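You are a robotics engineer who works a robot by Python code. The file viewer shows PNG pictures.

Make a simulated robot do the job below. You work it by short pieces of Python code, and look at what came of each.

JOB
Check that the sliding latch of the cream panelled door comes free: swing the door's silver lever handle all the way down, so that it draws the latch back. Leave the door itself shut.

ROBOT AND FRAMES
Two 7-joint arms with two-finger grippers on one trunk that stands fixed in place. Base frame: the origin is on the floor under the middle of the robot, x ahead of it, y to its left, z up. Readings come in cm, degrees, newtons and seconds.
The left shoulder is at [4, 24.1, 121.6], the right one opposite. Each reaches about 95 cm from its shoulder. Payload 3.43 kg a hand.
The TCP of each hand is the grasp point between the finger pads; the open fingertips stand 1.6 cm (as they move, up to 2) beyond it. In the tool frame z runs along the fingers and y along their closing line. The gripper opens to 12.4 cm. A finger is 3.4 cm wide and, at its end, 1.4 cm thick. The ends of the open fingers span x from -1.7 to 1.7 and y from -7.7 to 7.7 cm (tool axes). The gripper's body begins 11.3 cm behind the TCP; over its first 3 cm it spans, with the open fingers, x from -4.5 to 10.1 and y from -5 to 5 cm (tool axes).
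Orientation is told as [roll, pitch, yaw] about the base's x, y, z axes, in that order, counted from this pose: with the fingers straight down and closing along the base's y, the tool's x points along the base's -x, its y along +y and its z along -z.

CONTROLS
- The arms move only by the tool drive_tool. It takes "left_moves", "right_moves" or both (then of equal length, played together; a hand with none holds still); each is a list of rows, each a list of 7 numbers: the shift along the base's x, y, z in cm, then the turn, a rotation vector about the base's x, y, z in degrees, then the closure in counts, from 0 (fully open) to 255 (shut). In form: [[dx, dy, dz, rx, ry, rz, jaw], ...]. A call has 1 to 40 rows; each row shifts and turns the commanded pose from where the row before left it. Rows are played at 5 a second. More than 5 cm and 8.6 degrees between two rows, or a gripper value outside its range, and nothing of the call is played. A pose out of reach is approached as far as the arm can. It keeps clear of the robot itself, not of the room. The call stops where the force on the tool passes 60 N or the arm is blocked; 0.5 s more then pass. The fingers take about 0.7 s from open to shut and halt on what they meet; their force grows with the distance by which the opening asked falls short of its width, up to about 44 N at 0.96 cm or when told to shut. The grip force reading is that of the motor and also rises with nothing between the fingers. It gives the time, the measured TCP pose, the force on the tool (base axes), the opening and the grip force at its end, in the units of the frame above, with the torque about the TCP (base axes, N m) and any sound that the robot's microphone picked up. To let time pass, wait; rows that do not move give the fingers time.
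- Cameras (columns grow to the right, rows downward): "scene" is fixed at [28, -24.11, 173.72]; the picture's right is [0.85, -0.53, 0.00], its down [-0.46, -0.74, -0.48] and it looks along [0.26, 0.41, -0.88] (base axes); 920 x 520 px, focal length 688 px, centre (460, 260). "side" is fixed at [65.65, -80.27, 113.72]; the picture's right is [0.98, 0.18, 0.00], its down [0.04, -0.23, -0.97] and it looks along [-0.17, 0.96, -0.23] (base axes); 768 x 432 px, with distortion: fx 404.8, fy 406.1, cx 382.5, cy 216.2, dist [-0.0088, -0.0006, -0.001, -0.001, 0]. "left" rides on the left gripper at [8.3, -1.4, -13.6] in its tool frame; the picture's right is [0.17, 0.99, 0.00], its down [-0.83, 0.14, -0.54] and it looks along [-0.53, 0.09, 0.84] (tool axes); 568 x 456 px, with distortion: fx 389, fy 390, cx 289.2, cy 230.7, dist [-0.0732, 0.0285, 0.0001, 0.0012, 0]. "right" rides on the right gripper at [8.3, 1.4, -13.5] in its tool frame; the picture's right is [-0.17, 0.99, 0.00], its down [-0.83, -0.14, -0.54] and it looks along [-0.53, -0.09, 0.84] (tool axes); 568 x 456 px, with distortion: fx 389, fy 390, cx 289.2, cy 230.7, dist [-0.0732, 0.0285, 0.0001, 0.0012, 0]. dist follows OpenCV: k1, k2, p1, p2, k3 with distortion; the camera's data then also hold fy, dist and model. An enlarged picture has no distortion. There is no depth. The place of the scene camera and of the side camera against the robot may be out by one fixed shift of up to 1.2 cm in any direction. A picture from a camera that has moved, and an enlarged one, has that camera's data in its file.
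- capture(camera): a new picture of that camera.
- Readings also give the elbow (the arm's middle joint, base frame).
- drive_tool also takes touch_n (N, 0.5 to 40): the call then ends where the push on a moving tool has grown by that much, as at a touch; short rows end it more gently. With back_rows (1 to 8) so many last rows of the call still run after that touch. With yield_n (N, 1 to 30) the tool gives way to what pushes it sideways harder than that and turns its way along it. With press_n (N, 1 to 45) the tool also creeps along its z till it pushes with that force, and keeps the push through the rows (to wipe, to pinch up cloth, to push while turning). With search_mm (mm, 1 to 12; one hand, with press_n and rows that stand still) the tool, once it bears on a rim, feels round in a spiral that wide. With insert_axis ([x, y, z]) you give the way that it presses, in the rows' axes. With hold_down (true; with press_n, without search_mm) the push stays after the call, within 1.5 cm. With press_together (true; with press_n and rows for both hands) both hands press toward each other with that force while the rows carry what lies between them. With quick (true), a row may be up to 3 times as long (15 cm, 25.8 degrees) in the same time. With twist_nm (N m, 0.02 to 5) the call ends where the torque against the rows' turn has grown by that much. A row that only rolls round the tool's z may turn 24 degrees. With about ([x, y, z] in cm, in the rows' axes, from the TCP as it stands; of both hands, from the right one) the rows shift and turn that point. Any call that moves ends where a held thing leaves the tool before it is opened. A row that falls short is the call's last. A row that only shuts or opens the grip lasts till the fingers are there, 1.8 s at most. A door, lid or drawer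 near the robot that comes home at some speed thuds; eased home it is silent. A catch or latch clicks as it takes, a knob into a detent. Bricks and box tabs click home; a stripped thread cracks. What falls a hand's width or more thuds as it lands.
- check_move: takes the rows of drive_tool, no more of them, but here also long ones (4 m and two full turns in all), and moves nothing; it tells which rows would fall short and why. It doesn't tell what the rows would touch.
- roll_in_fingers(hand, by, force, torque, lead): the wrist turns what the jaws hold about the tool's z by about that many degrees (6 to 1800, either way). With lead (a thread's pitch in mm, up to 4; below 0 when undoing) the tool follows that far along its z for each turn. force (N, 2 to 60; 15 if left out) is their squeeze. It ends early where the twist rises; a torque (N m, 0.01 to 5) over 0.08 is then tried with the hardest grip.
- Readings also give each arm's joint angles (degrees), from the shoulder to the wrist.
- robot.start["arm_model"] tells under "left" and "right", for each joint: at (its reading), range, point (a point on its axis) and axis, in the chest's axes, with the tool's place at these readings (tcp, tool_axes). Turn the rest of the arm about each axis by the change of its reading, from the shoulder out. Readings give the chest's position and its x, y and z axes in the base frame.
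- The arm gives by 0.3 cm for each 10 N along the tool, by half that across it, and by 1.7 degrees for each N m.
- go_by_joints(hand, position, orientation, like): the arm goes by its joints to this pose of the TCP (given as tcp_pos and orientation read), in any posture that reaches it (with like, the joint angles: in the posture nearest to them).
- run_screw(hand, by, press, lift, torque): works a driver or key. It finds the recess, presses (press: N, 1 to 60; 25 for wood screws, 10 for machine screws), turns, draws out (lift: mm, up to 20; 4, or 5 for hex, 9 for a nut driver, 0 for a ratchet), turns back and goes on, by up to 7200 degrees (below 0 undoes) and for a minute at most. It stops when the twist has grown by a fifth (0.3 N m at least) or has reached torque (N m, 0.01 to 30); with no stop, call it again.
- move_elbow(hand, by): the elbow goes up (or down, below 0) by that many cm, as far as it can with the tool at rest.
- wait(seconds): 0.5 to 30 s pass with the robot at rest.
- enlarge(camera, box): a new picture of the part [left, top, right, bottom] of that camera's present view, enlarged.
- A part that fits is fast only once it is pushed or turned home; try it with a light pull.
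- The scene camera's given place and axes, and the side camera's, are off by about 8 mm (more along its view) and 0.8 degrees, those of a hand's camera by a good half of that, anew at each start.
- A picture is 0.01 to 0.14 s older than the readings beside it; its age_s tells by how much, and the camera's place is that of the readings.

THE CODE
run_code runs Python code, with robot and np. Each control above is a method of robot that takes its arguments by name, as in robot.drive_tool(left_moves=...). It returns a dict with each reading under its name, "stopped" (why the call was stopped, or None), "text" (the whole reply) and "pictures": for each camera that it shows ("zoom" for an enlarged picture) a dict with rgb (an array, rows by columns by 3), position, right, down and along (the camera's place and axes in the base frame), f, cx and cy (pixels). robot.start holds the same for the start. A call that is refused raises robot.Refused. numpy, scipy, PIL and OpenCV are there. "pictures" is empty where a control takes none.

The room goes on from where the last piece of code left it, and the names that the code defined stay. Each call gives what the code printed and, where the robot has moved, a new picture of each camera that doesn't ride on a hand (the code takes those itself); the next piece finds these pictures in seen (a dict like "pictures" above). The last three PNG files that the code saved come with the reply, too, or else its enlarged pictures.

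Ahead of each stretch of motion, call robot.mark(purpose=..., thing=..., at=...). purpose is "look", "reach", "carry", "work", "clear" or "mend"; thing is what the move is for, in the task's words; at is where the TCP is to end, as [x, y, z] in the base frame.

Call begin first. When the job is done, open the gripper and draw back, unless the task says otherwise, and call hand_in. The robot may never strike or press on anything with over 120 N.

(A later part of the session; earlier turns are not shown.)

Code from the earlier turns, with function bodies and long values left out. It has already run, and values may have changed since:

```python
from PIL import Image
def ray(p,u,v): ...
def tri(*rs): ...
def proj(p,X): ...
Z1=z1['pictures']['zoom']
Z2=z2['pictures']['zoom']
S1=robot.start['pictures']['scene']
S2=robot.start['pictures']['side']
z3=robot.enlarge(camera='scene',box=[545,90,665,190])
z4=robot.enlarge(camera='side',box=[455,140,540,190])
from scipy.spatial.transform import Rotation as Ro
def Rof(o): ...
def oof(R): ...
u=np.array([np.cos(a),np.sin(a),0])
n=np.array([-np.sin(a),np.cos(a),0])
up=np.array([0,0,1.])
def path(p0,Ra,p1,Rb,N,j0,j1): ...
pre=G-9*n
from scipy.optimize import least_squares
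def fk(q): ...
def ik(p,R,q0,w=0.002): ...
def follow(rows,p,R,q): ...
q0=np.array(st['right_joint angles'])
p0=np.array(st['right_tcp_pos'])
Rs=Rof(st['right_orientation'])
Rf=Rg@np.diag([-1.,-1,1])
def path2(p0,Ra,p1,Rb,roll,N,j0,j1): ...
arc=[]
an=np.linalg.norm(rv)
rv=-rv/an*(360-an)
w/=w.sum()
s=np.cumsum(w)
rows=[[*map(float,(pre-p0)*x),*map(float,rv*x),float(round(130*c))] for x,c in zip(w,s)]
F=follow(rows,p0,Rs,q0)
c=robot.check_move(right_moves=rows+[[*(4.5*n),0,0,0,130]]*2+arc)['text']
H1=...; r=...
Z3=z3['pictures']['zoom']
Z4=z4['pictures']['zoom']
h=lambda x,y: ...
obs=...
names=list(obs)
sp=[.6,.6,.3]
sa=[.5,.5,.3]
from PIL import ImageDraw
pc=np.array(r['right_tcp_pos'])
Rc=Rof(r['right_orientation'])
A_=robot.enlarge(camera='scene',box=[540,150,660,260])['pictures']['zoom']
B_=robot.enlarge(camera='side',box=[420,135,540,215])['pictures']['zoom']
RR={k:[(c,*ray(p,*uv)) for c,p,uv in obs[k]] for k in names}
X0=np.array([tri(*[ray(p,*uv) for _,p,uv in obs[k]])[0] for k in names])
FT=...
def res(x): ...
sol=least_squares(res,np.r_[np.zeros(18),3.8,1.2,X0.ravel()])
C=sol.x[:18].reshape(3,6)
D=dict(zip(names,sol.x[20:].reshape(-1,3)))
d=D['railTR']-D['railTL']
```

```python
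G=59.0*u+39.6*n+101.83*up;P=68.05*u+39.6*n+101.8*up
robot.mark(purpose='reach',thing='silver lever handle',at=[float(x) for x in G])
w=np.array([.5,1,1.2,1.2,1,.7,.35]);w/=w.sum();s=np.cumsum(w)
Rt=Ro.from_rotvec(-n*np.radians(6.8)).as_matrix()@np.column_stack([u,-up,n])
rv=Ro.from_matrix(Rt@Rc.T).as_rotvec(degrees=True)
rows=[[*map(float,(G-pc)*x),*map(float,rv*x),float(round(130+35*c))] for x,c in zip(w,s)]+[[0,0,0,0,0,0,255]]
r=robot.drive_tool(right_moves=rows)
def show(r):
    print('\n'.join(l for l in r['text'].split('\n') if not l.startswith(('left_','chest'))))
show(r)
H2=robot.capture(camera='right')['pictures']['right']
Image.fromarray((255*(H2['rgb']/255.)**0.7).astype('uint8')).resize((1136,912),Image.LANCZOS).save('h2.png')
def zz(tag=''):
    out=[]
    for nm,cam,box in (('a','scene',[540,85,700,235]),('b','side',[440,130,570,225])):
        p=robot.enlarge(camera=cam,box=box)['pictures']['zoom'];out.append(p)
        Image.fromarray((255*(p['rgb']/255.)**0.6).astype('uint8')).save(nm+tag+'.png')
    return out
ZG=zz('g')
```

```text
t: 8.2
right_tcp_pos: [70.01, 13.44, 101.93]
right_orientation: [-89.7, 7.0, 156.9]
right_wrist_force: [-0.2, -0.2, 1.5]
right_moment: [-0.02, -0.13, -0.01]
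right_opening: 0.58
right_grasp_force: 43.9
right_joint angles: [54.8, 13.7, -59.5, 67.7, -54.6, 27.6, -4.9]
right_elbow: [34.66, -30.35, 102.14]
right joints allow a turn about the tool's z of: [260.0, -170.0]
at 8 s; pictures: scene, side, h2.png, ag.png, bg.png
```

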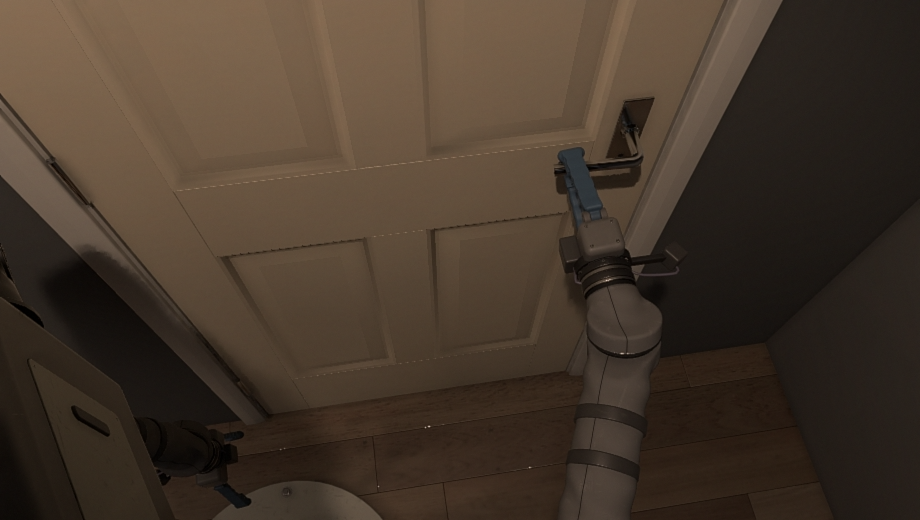

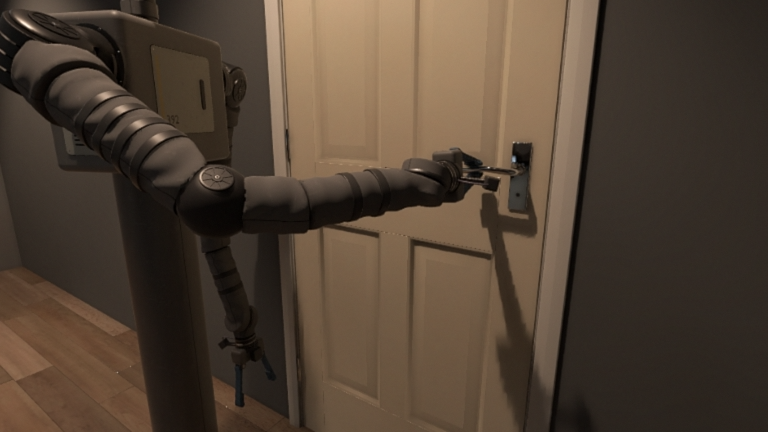

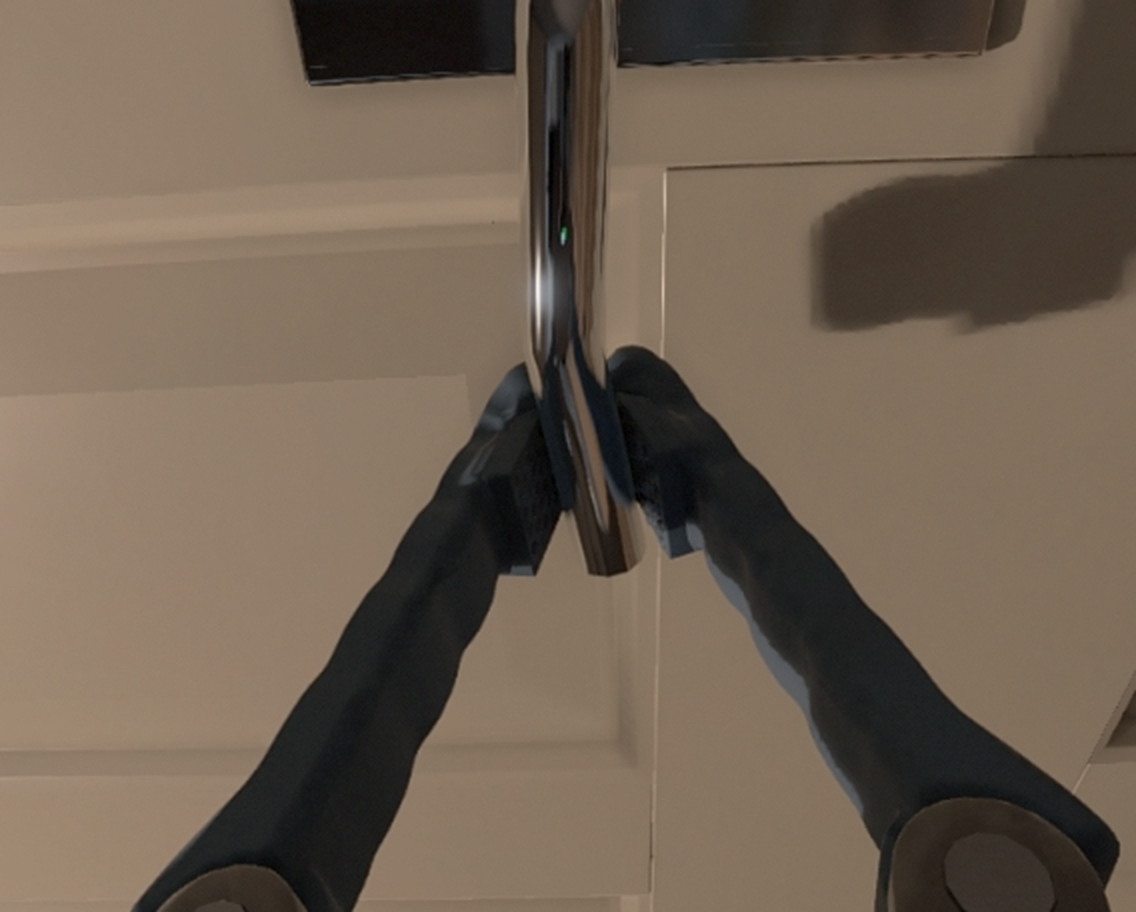

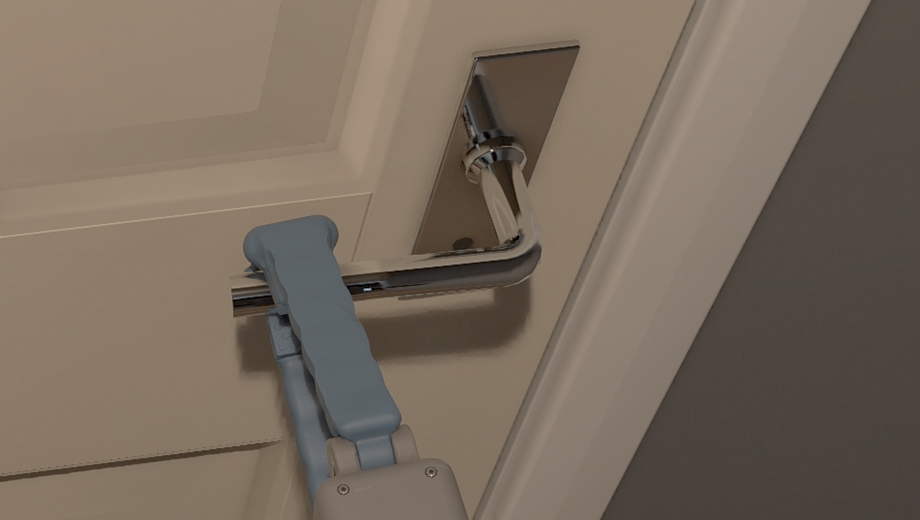

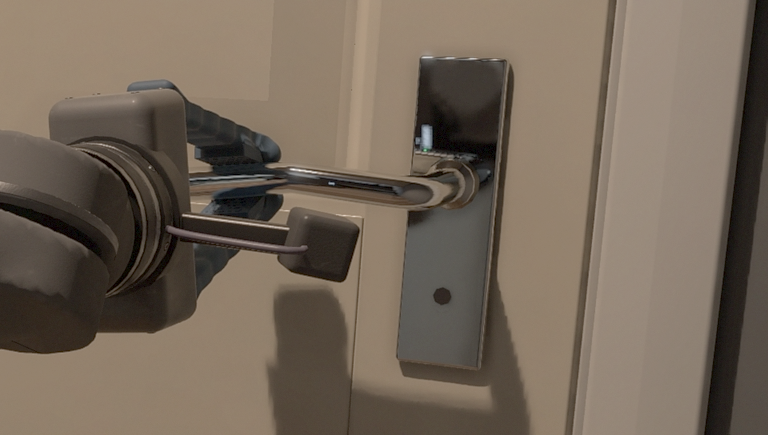

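```python
Gm=np.array(r['right_tcp_pos']);Rm=Rof(r['right_orientation'])
def at(th): return P+Ro.from_rotvec(-n*np.radians(th)).apply(Gm-P)
def arcrows(ths,j=255):
    return [[*map(float,at(b)-at(a)),*map(float,-n*(b-a)),j] for a,b in zip(ths[:-1],ths[1:])]
def state(r):
    p=np.array(r['right_tcp_pos']);v=p-P;v0=Gm-P
    th=np.degrees(np.arctan2(-v[2],-v@u)-np.arctan2(-v0[2],-v0@u))
    rad=v-n*(v@n);rl=np.linalg.norm(rad);rad/=rl;tan=np.cross(-n,rad);f=np.array(r['right_wrist_force']);m=np.array(r['right_moment'])
    hr=Ro.from_matrix(Rof(r['right_orientation'])@Rm.T).as_rotvec(degrees=True)@-n
    print(f"arc {th:.1f} hand {hr:.1f} r {rl:.2f} dn {(p-Gm)@n:.2f} Ft {f@tan:.1f} Fr {f@rad:.1f} Fn {f@n:.1f} M {m@-n:.2f} Mpivot {m@-n+f@tan*rl/100:.2f} open {r['right_opening']} stop {r['stopped']}")
    return th,hr
robot.mark(purpose='work',thing='silver lever handle',at=[float(x) for x in at(25)])
r=robot.drive_tool(right_moves=arcrows([0,1.5,4,7,10,13,16,19,22,25]),touch_n=25)
show(r);state(r)
H3=robot.capture(camera='right')['pictures']['right']
Image.fromarray((255*(H3['rgb']/255.)**0.7).astype('uint8')).resize((1136,912),Image.LANCZOS).save('h3.png')
Z25=zz('25')
```

```text
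t: 10.6
right_tcp_pos: [70.71, 12.98, 98.38]
right_orientation: [-89.6, 31.8, 157.1]
right_wrist_force: [0.7, -0.8, 4.6]
right_moment: [-0.07, -0.03, 0.02]
right_opening: 0.58
right_grasp_force: 43.8
right_joint angles: [50.3, 10.0, -52.8, 61.4, -59.7, 34.5, -36.5]
right_elbow: [33.17, -28.07, 99.45]
right joints allow a turn about the tool's z of: [280.0, -140.0]
arc 23.7 hand 24.8 r 8.79 dn -0.15 Ft -3.9 Fr -2.7 Fn -0.5 M 0.06 Mpivot -0.28 open 0.58 stop None
at 11 s; pictures: scene, side, h3.png, a25.png, b25.png
```

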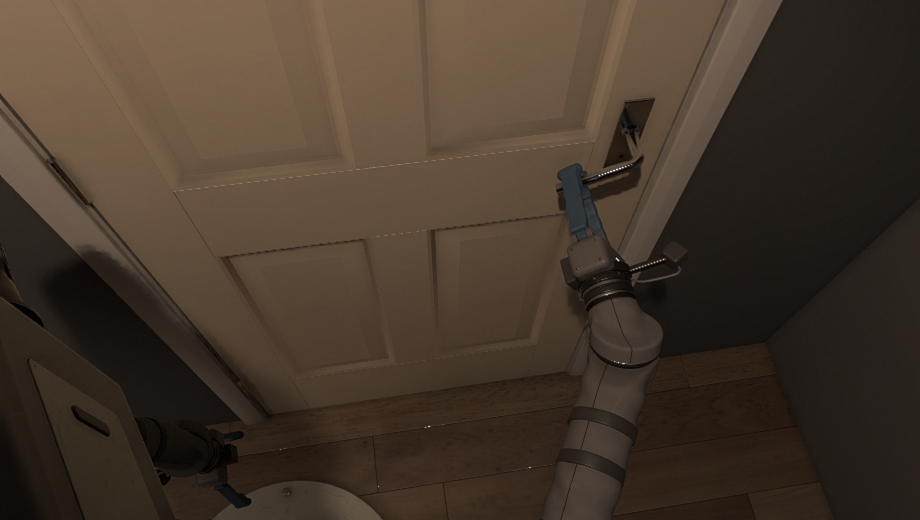

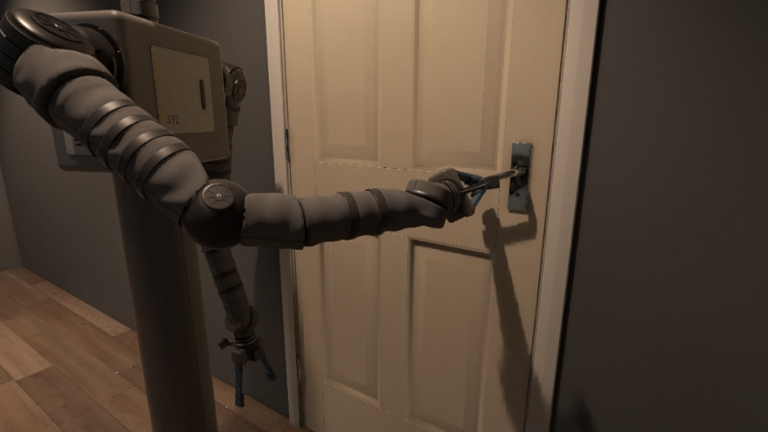

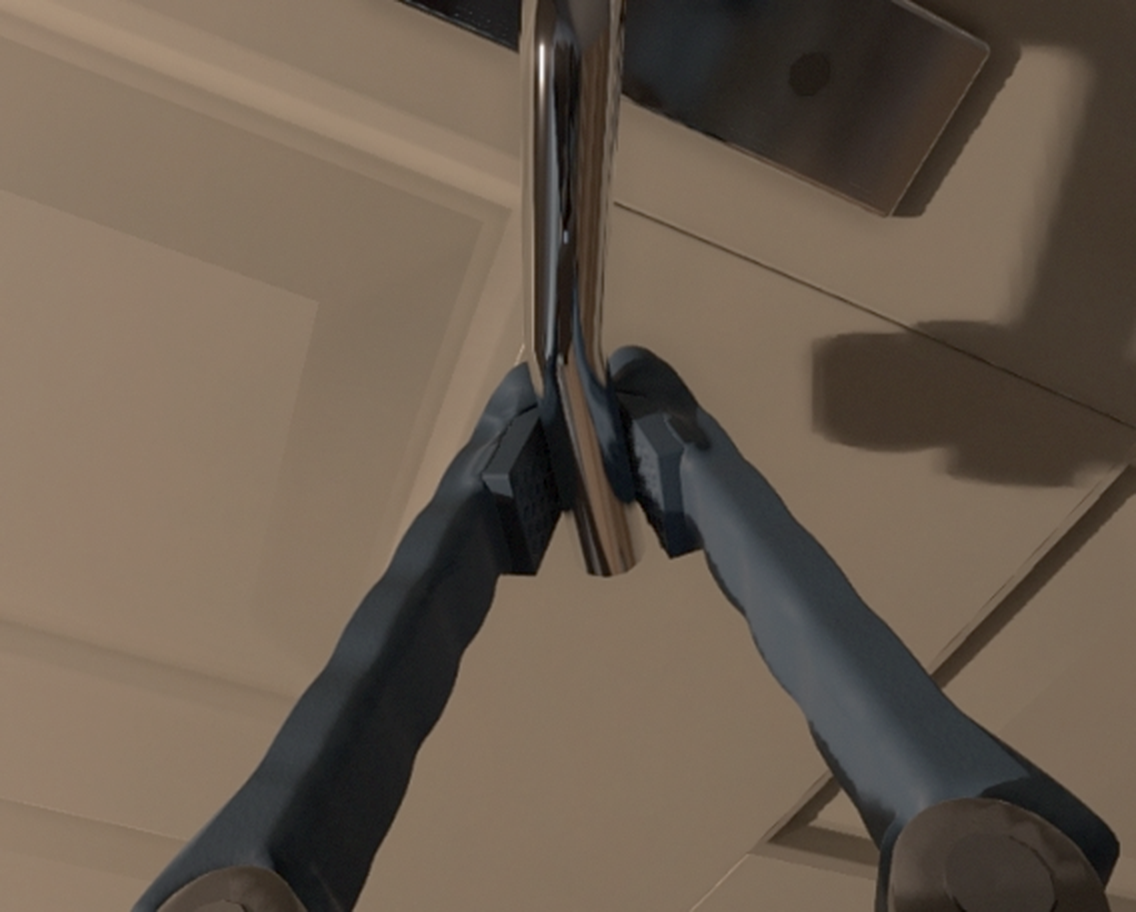

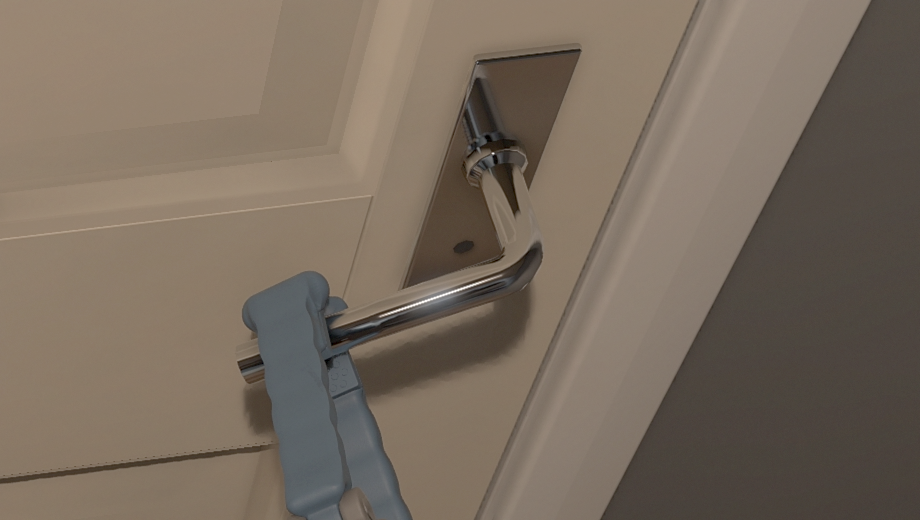

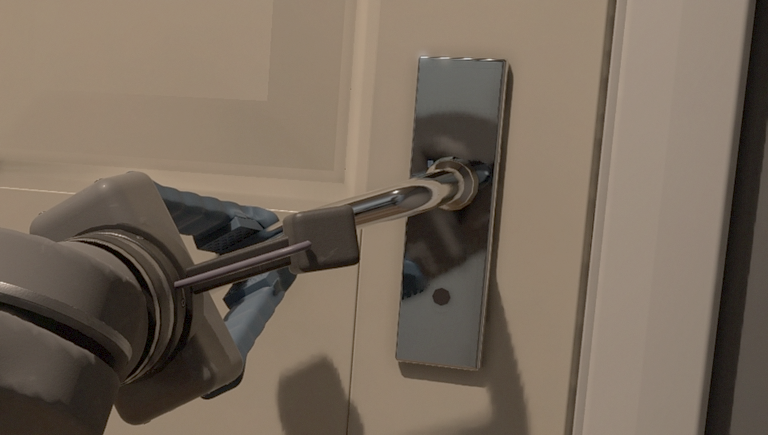

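```python
ths=list(np.arange(25,66,2.))
rows=arcrows(ths)
for k in range(3):
    rows[k][:3]=[float(x) for x in np.array(rows[k][:3])+0.05*n]
robot.mark(purpose='work',thing='silver lever handle',at=[float(x) for x in at(45)])
r=robot.drive_tool(right_moves=rows,touch_n=10)
show(r);state(r)
H4=robot.capture(camera='right')['pictures']['right']
Image.fromarray((255*(H4['rgb']/255.)**0.7).astype('uint8')).resize((1136,912),Image.LANCZOS).save('h4.png')
ZE=zz('e')
```

```text
t: 13.3
right_tcp_pos: [72.08, 12.58, 96.23]
right_orientation: [-90.1, 48.9, 157.1]
right_wrist_force: [-1.7, -3.3, 4.7]
right_moment: [-0.05, -0.01, 0.03]
right_opening: 0.58
right_grasp_force: 43.6
right_joint angles: [49.4, 6.3, -47.8, 53.4, -61.4, 41.1, -61.5]
right_elbow: [33.11, -25.73, 99.36]
right joints allow a turn about the tool's z of: [290.0, -110.0]
stopped in row 11 (right hand): the force on the tool changed by as much as was asked; the commanded pose now lies on the row's line, as far along as the tool got
arc 40.6 hand 41.9 r 8.70 dn 0.02 Ft -3.8 Fr -2.8 Fn -3.7 M 0.03 Mpivot -0.30 open 0.58 stop stopped in row 11 (right hand): the force on the tool changed by as much as was asked; the commanded pose now lies on the row's line, as far along as the tool got
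at 13 s; pictures: scene, side, h4.png, ae.png, be.png
```

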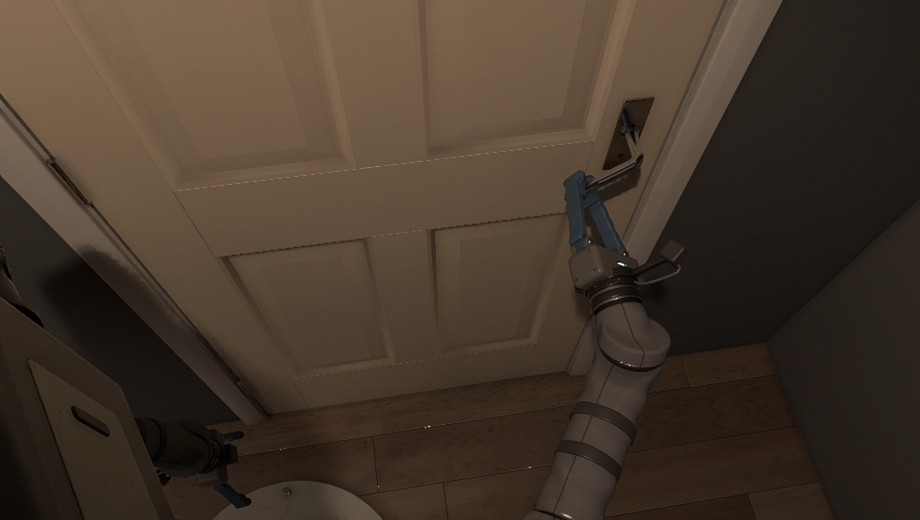

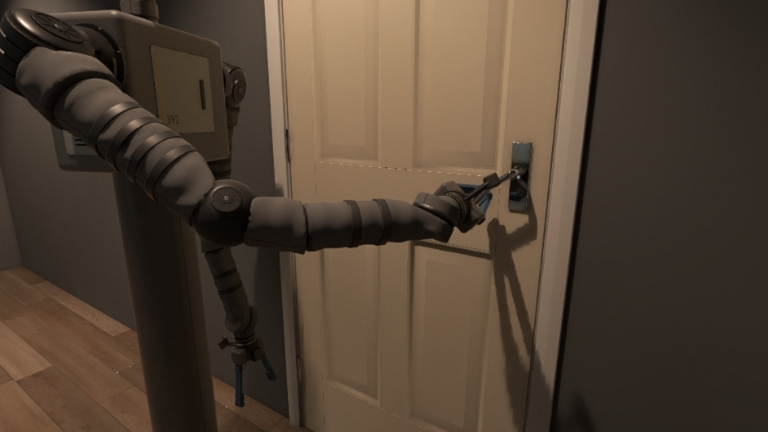

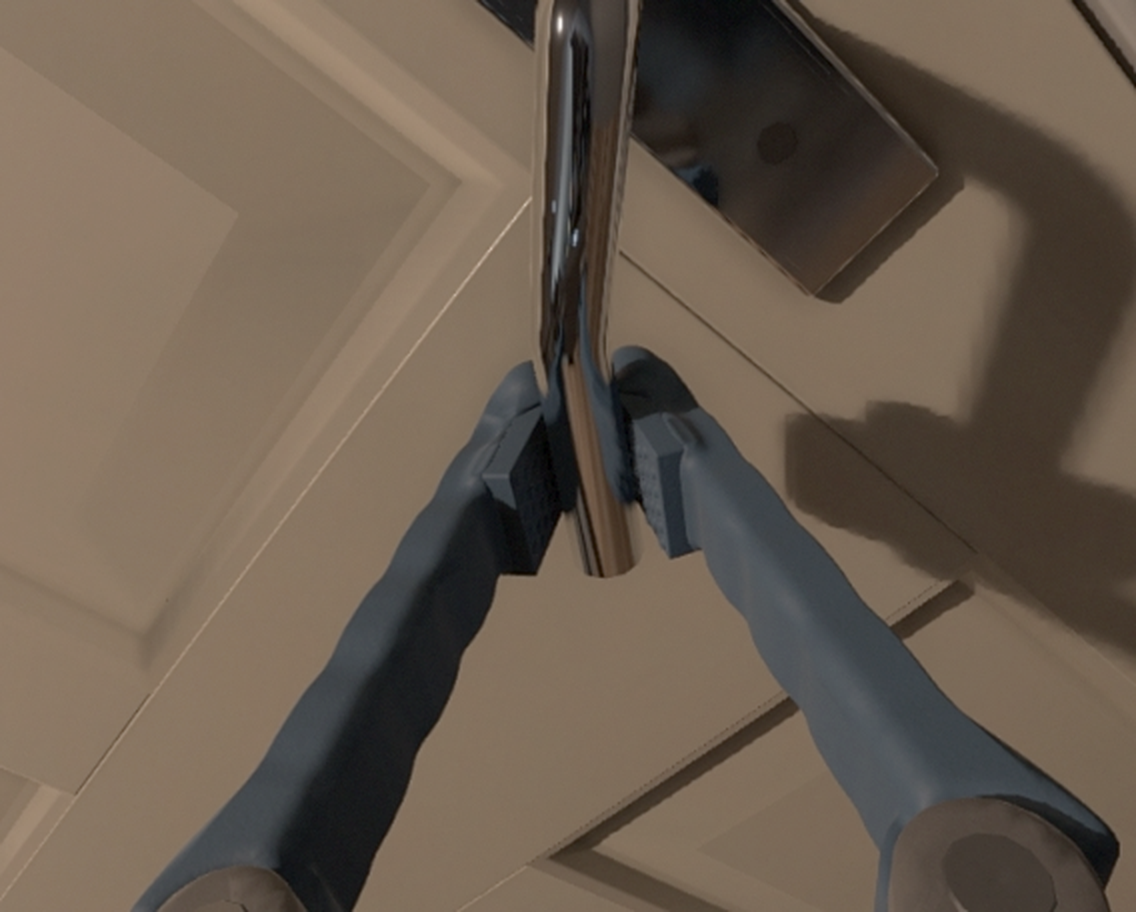

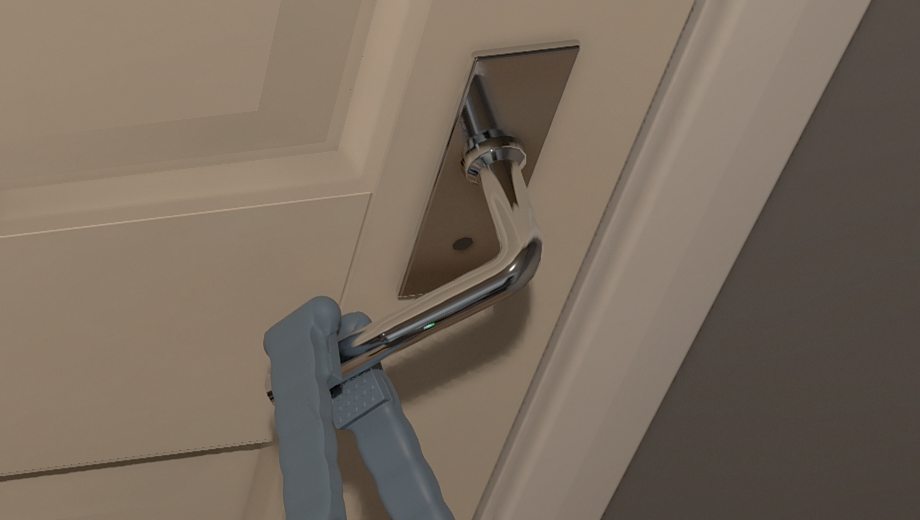

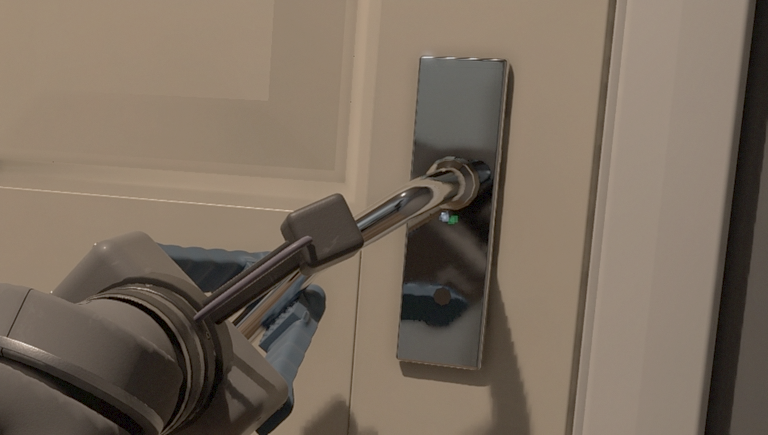

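```python
robot.mark(purpose='work',thing='silver lever handle',at=[float(x) for x in at(42.5)])
rows=arcrows([41,42,43])
for x in rows: x[3:6]=[0,0,0]
r=robot.drive_tool(right_moves=rows+[[0,0,0,0,0,0,255]]*4)
show(r);state(r)
H5=robot.capture(camera='right')['pictures']['right']
Image.fromarray((255*(H5['rgb']/255.)**0.7).astype('uint8')).resize((1136,912),Image.LANCZOS).save('h5.png')
ZF=zz('f')
```

```text
t: 14.5
right_tcp_pos: [72.1, 12.58, 96.21]
right_orientation: [-90.1, 48.9, 157.3]
right_wrist_force: [-6.3, -2.4, 6.9]
right_mean force: [-6.13, -2.22, 7.32]
right_moment: [-0.05, -0.01, 0.01]
right_opening: 0.58
right_grasp_force: 43.2
right_joint angles: [49.5, 6.1, -47.7, 52.9, -61.3, 41.5, -61.9]
right_elbow: [32.99, -25.89, 99.52]
right joints allow a turn about the tool's z of: [290.0, -110.0]
arc 40.8 hand 41.9 r 8.70 dn 0.03 Ft -8.4 Fr -0.7 Fn -4.7 M 0.03 Mpivot -0.70 open 0.58 stop None
at 15 s; pictures: scene, side, h5.png, af.png, bf.png
```

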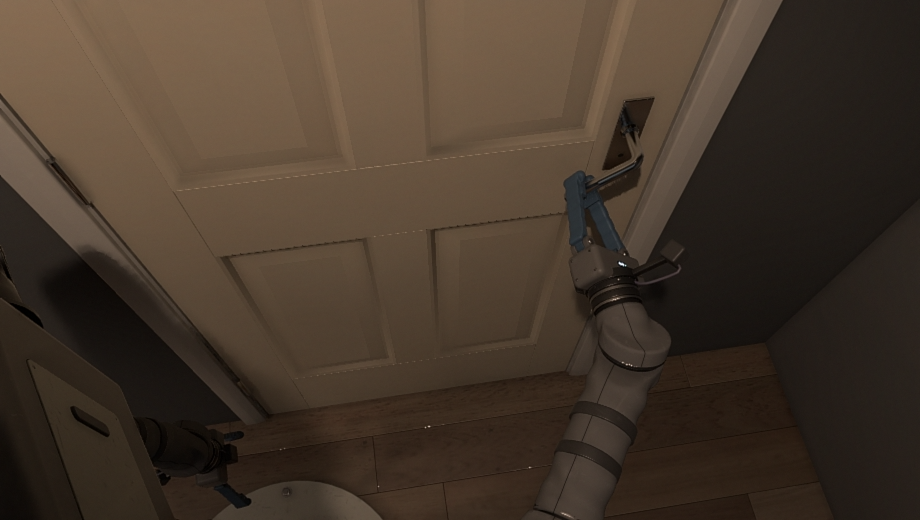

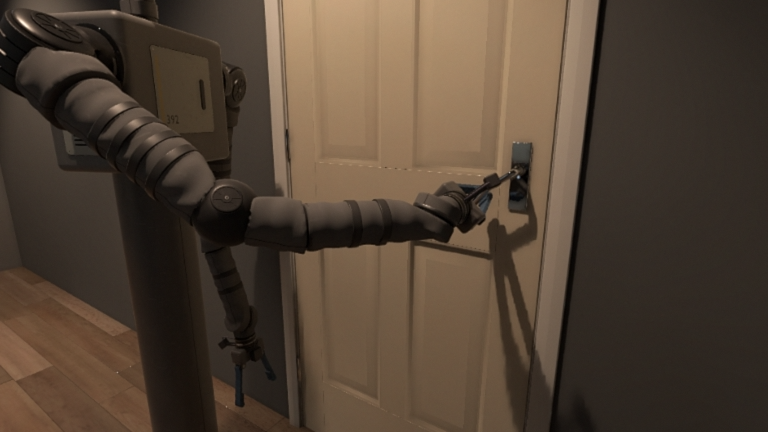

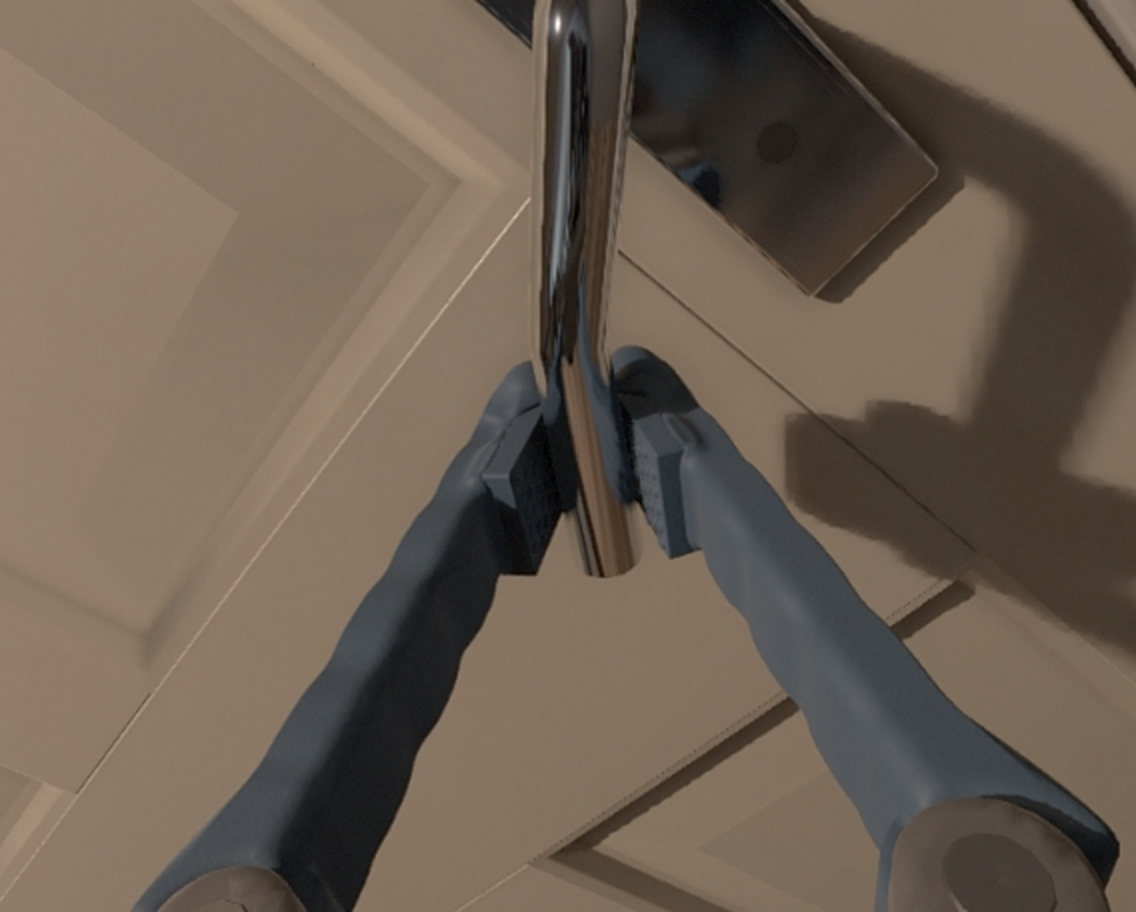

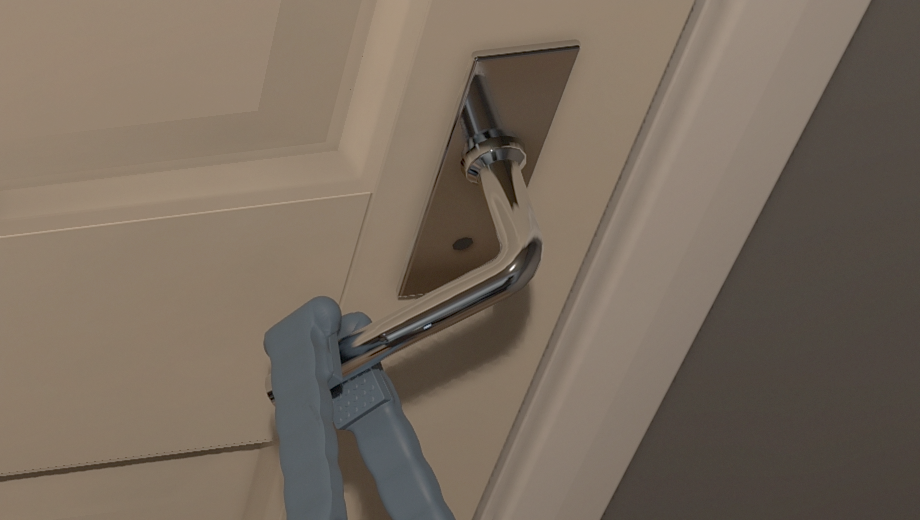

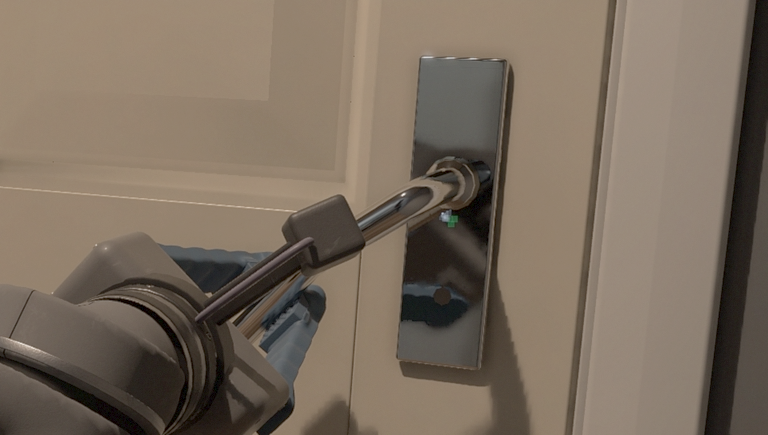

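```python
robot.mark(purpose='clear',thing='silver lever handle',at=[float(x) for x in r['right_tcp_pos']])
r=robot.drive_tool(right_moves=[[0,0,0,0,0,0,j] for j in (235,220,205,190)])
show(r);state(r)
H6=robot.capture(camera='right')['pictures']['right']
Image.fromarray((255*(H6['rgb']/255.)**0.7).astype('uint8')).resize((1136,912),Image.LANCZOS).save('h6.png')
ZO=zz('o')
```

```text
t: 16.9
right_tcp_pos: [72.03, 12.6, 96.28]
right_orientation: [-90.0, 48.5, 157.2]
right_wrist_force: [-1.0, 1.3, 1.8]
right_mean force: [-0.79, -0.04, 2.21]
right_moment: [-0.08, 0.06, -0.01]
right_opening: 3.19
right_grasp_force: 0.3
right_joint angles: [49.4, 6.4, -47.9, 53.5, -61.4, 41.2, -61.0]
right_elbow: [33.25, -25.83, 99.35]
right joints allow a turn about the tool's z of: [290.0, -110.0]
arc 40.2 hand 41.5 r 8.71 dn 0.02 Ft -2.3 Fr -0.0 Fn 0.8 M -0.02 Mpivot -0.22 open 3.19 stop None
at 17 s; pictures: scene, side, h6.png, ao.png, bo.png
```

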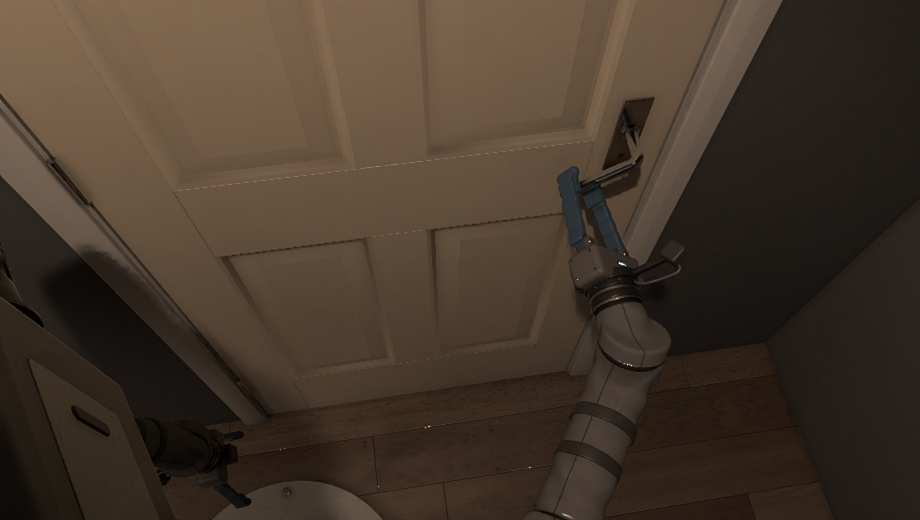

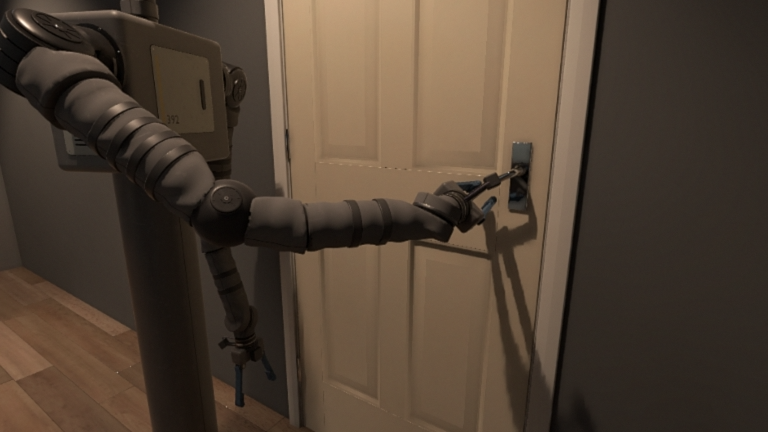

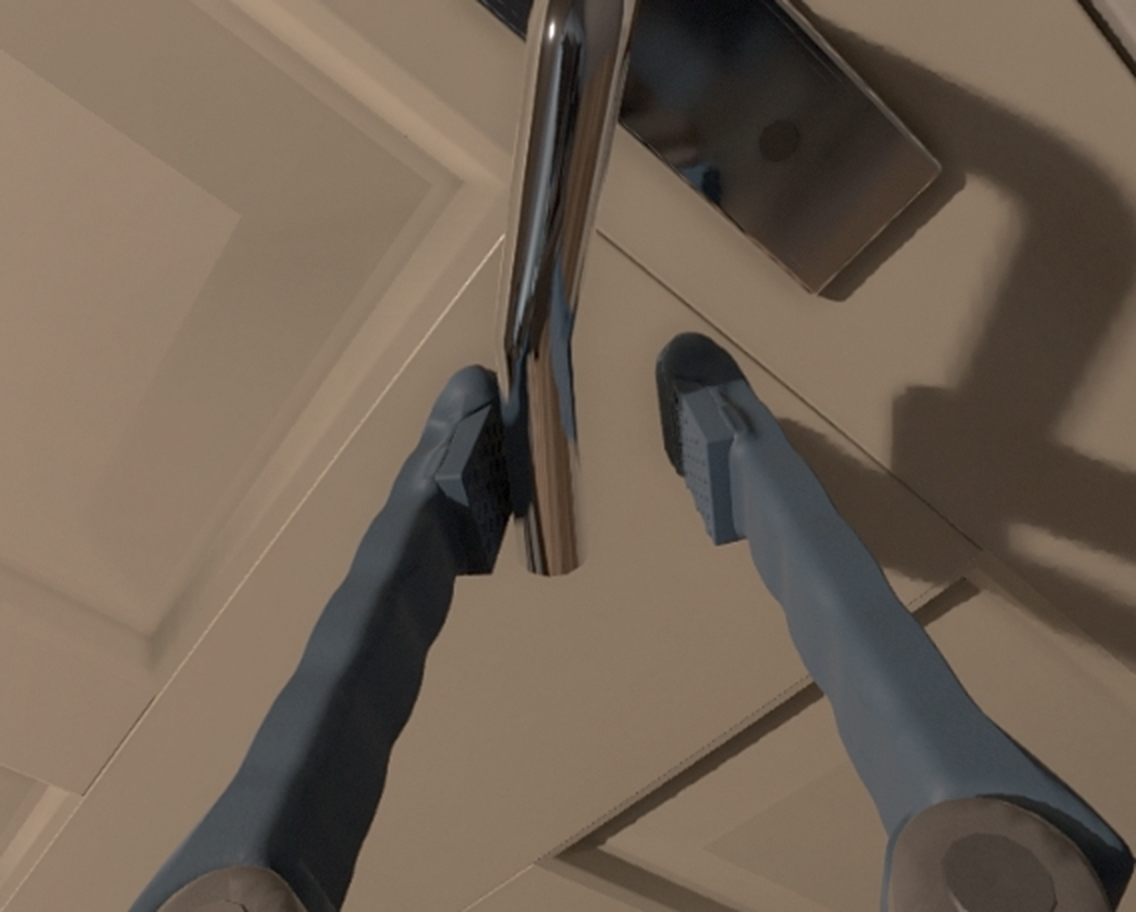

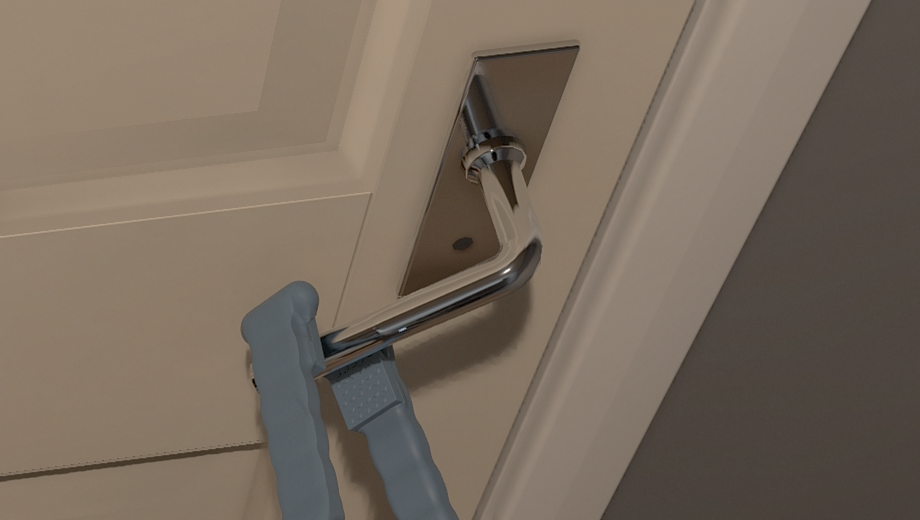

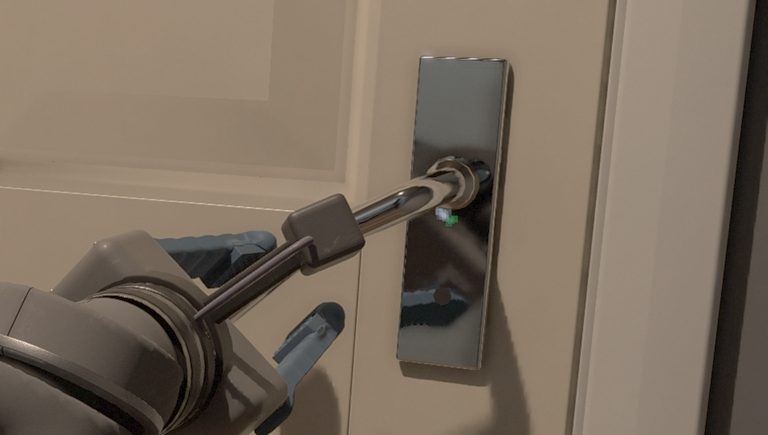

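```python
robot.mark(purpose='work',thing='silver lever handle',at=[float(x) for x in at(0)])
r=robot.drive_tool(right_moves=arcrows([41,39,35.5,31,26,21,16,11.5,7.5,4,1.5,0],190))
show(r);th,hr=state(r)
if r['stopped'] is None and abs(th)<4 and np.linalg.norm(r['right_wrist_force'])<3:
    pe=np.array(r['right_tcp_pos'])-14*n
    robot.mark(purpose='clear',thing='silver lever handle',at=[float(x) for x in pe])
    r=robot.drive_tool(right_moves=[[*map(float,-d*n),0,0,0,j] for d,j in zip((.2,.6,1.5,2.5,3,3,2.2,1),(150,110,70,35,0,0,0,0))])
    show(r)
ZL=zz('l')
p=robot.enlarge(camera='scene',box=[530,80,690,210])['pictures']['zoom']
Image.fromarray(np.vstack([Z1['rgb'],p['rgb']])).save('cmp.png')
```

```text
t: 19.5
right_tcp_pos: [70.2, 13.39, 101.74]
right_orientation: [-89.9, 7.7, 157.1]
right_wrist_force: [-0.2, 0.1, 0.6]
right_moment: [0.0, 0.01, 0.0]
right_opening: 3.19
right_grasp_force: 0.2
right_joint angles: [54.5, 13.3, -58.9, 66.8, -54.8, 28.6, -6.6]
right_elbow: [34.36, -29.88, 101.68]
right joints allow a turn about the tool's z of: [260.0, -170.0]
heard: thud
arc 1.2 hand 0.7 r 8.73 dn 0.03 Ft -0.6 Fr 0.2 Fn 0.0 M -0.01 Mpivot -0.06 open 3.19 stop None
t: 21.6
right_tcp_pos: [64.7, 0.35, 101.77]
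right_orientation: [-90.2, 7.7, 157.1]
right_wrist_force: [0.3, -0.1, -0.4]
right_moment: [-0.01, -0.02, -0.05]
right_opening: 12.35
right_grasp_force: 0.1
right_joint angles: [46.5, 33.4, -54.9, 87.3, -52.2, 30.4, -5.4]
right_elbow: [28.4, -42.13, 100.8]
right joints allow a turn about the tool's z of: [270.0, -170.0]
at 22 s; pictures: scene, side, al.png, bl.png, cmp.png
```

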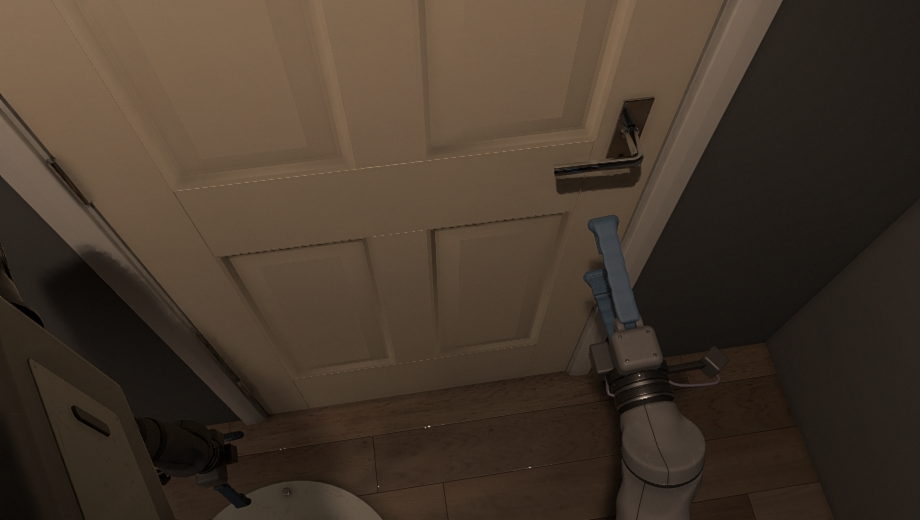

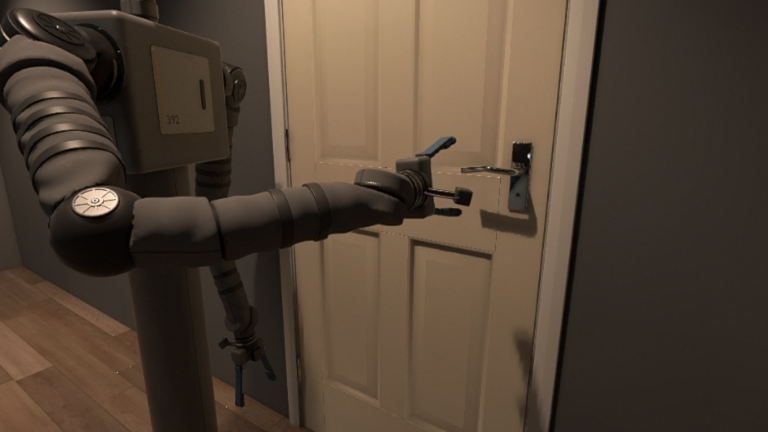

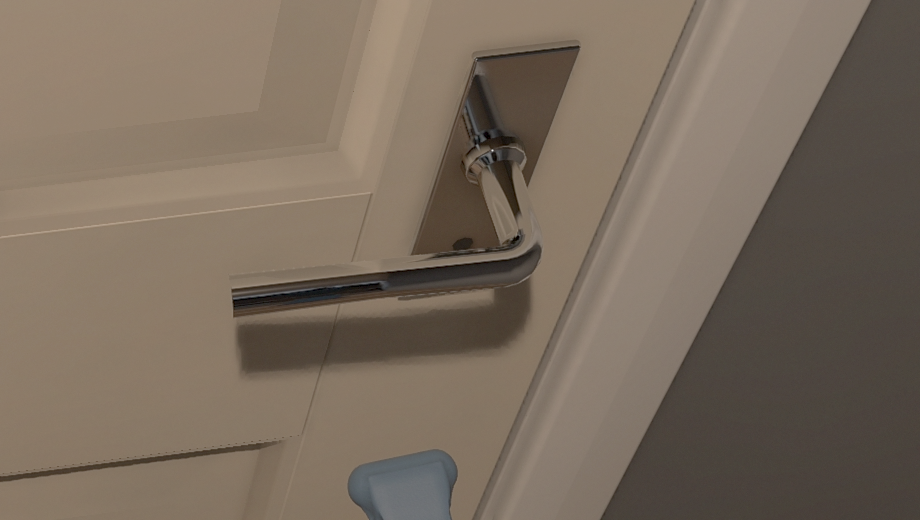

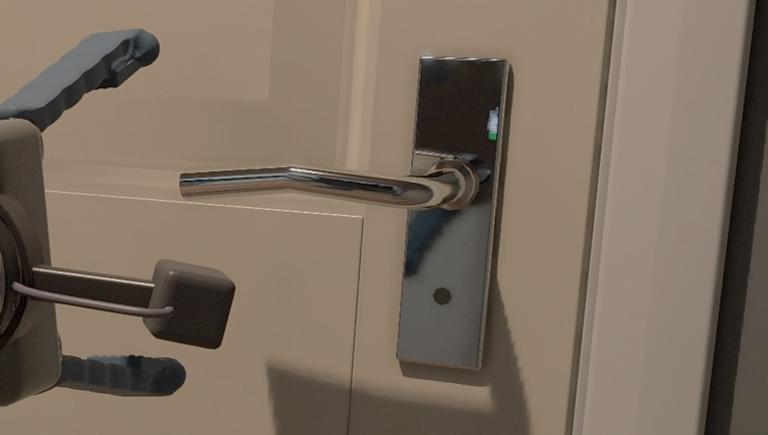

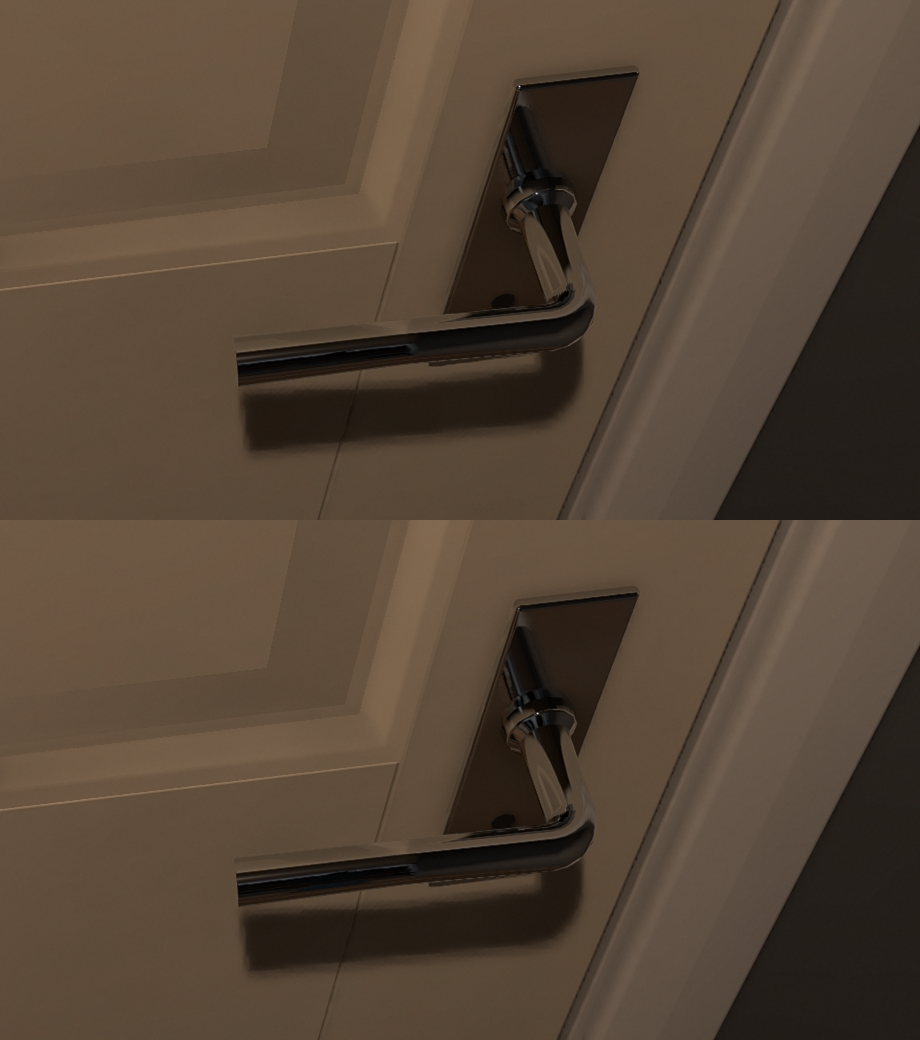

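Request:
hand_in()

```text
Handed in.
```

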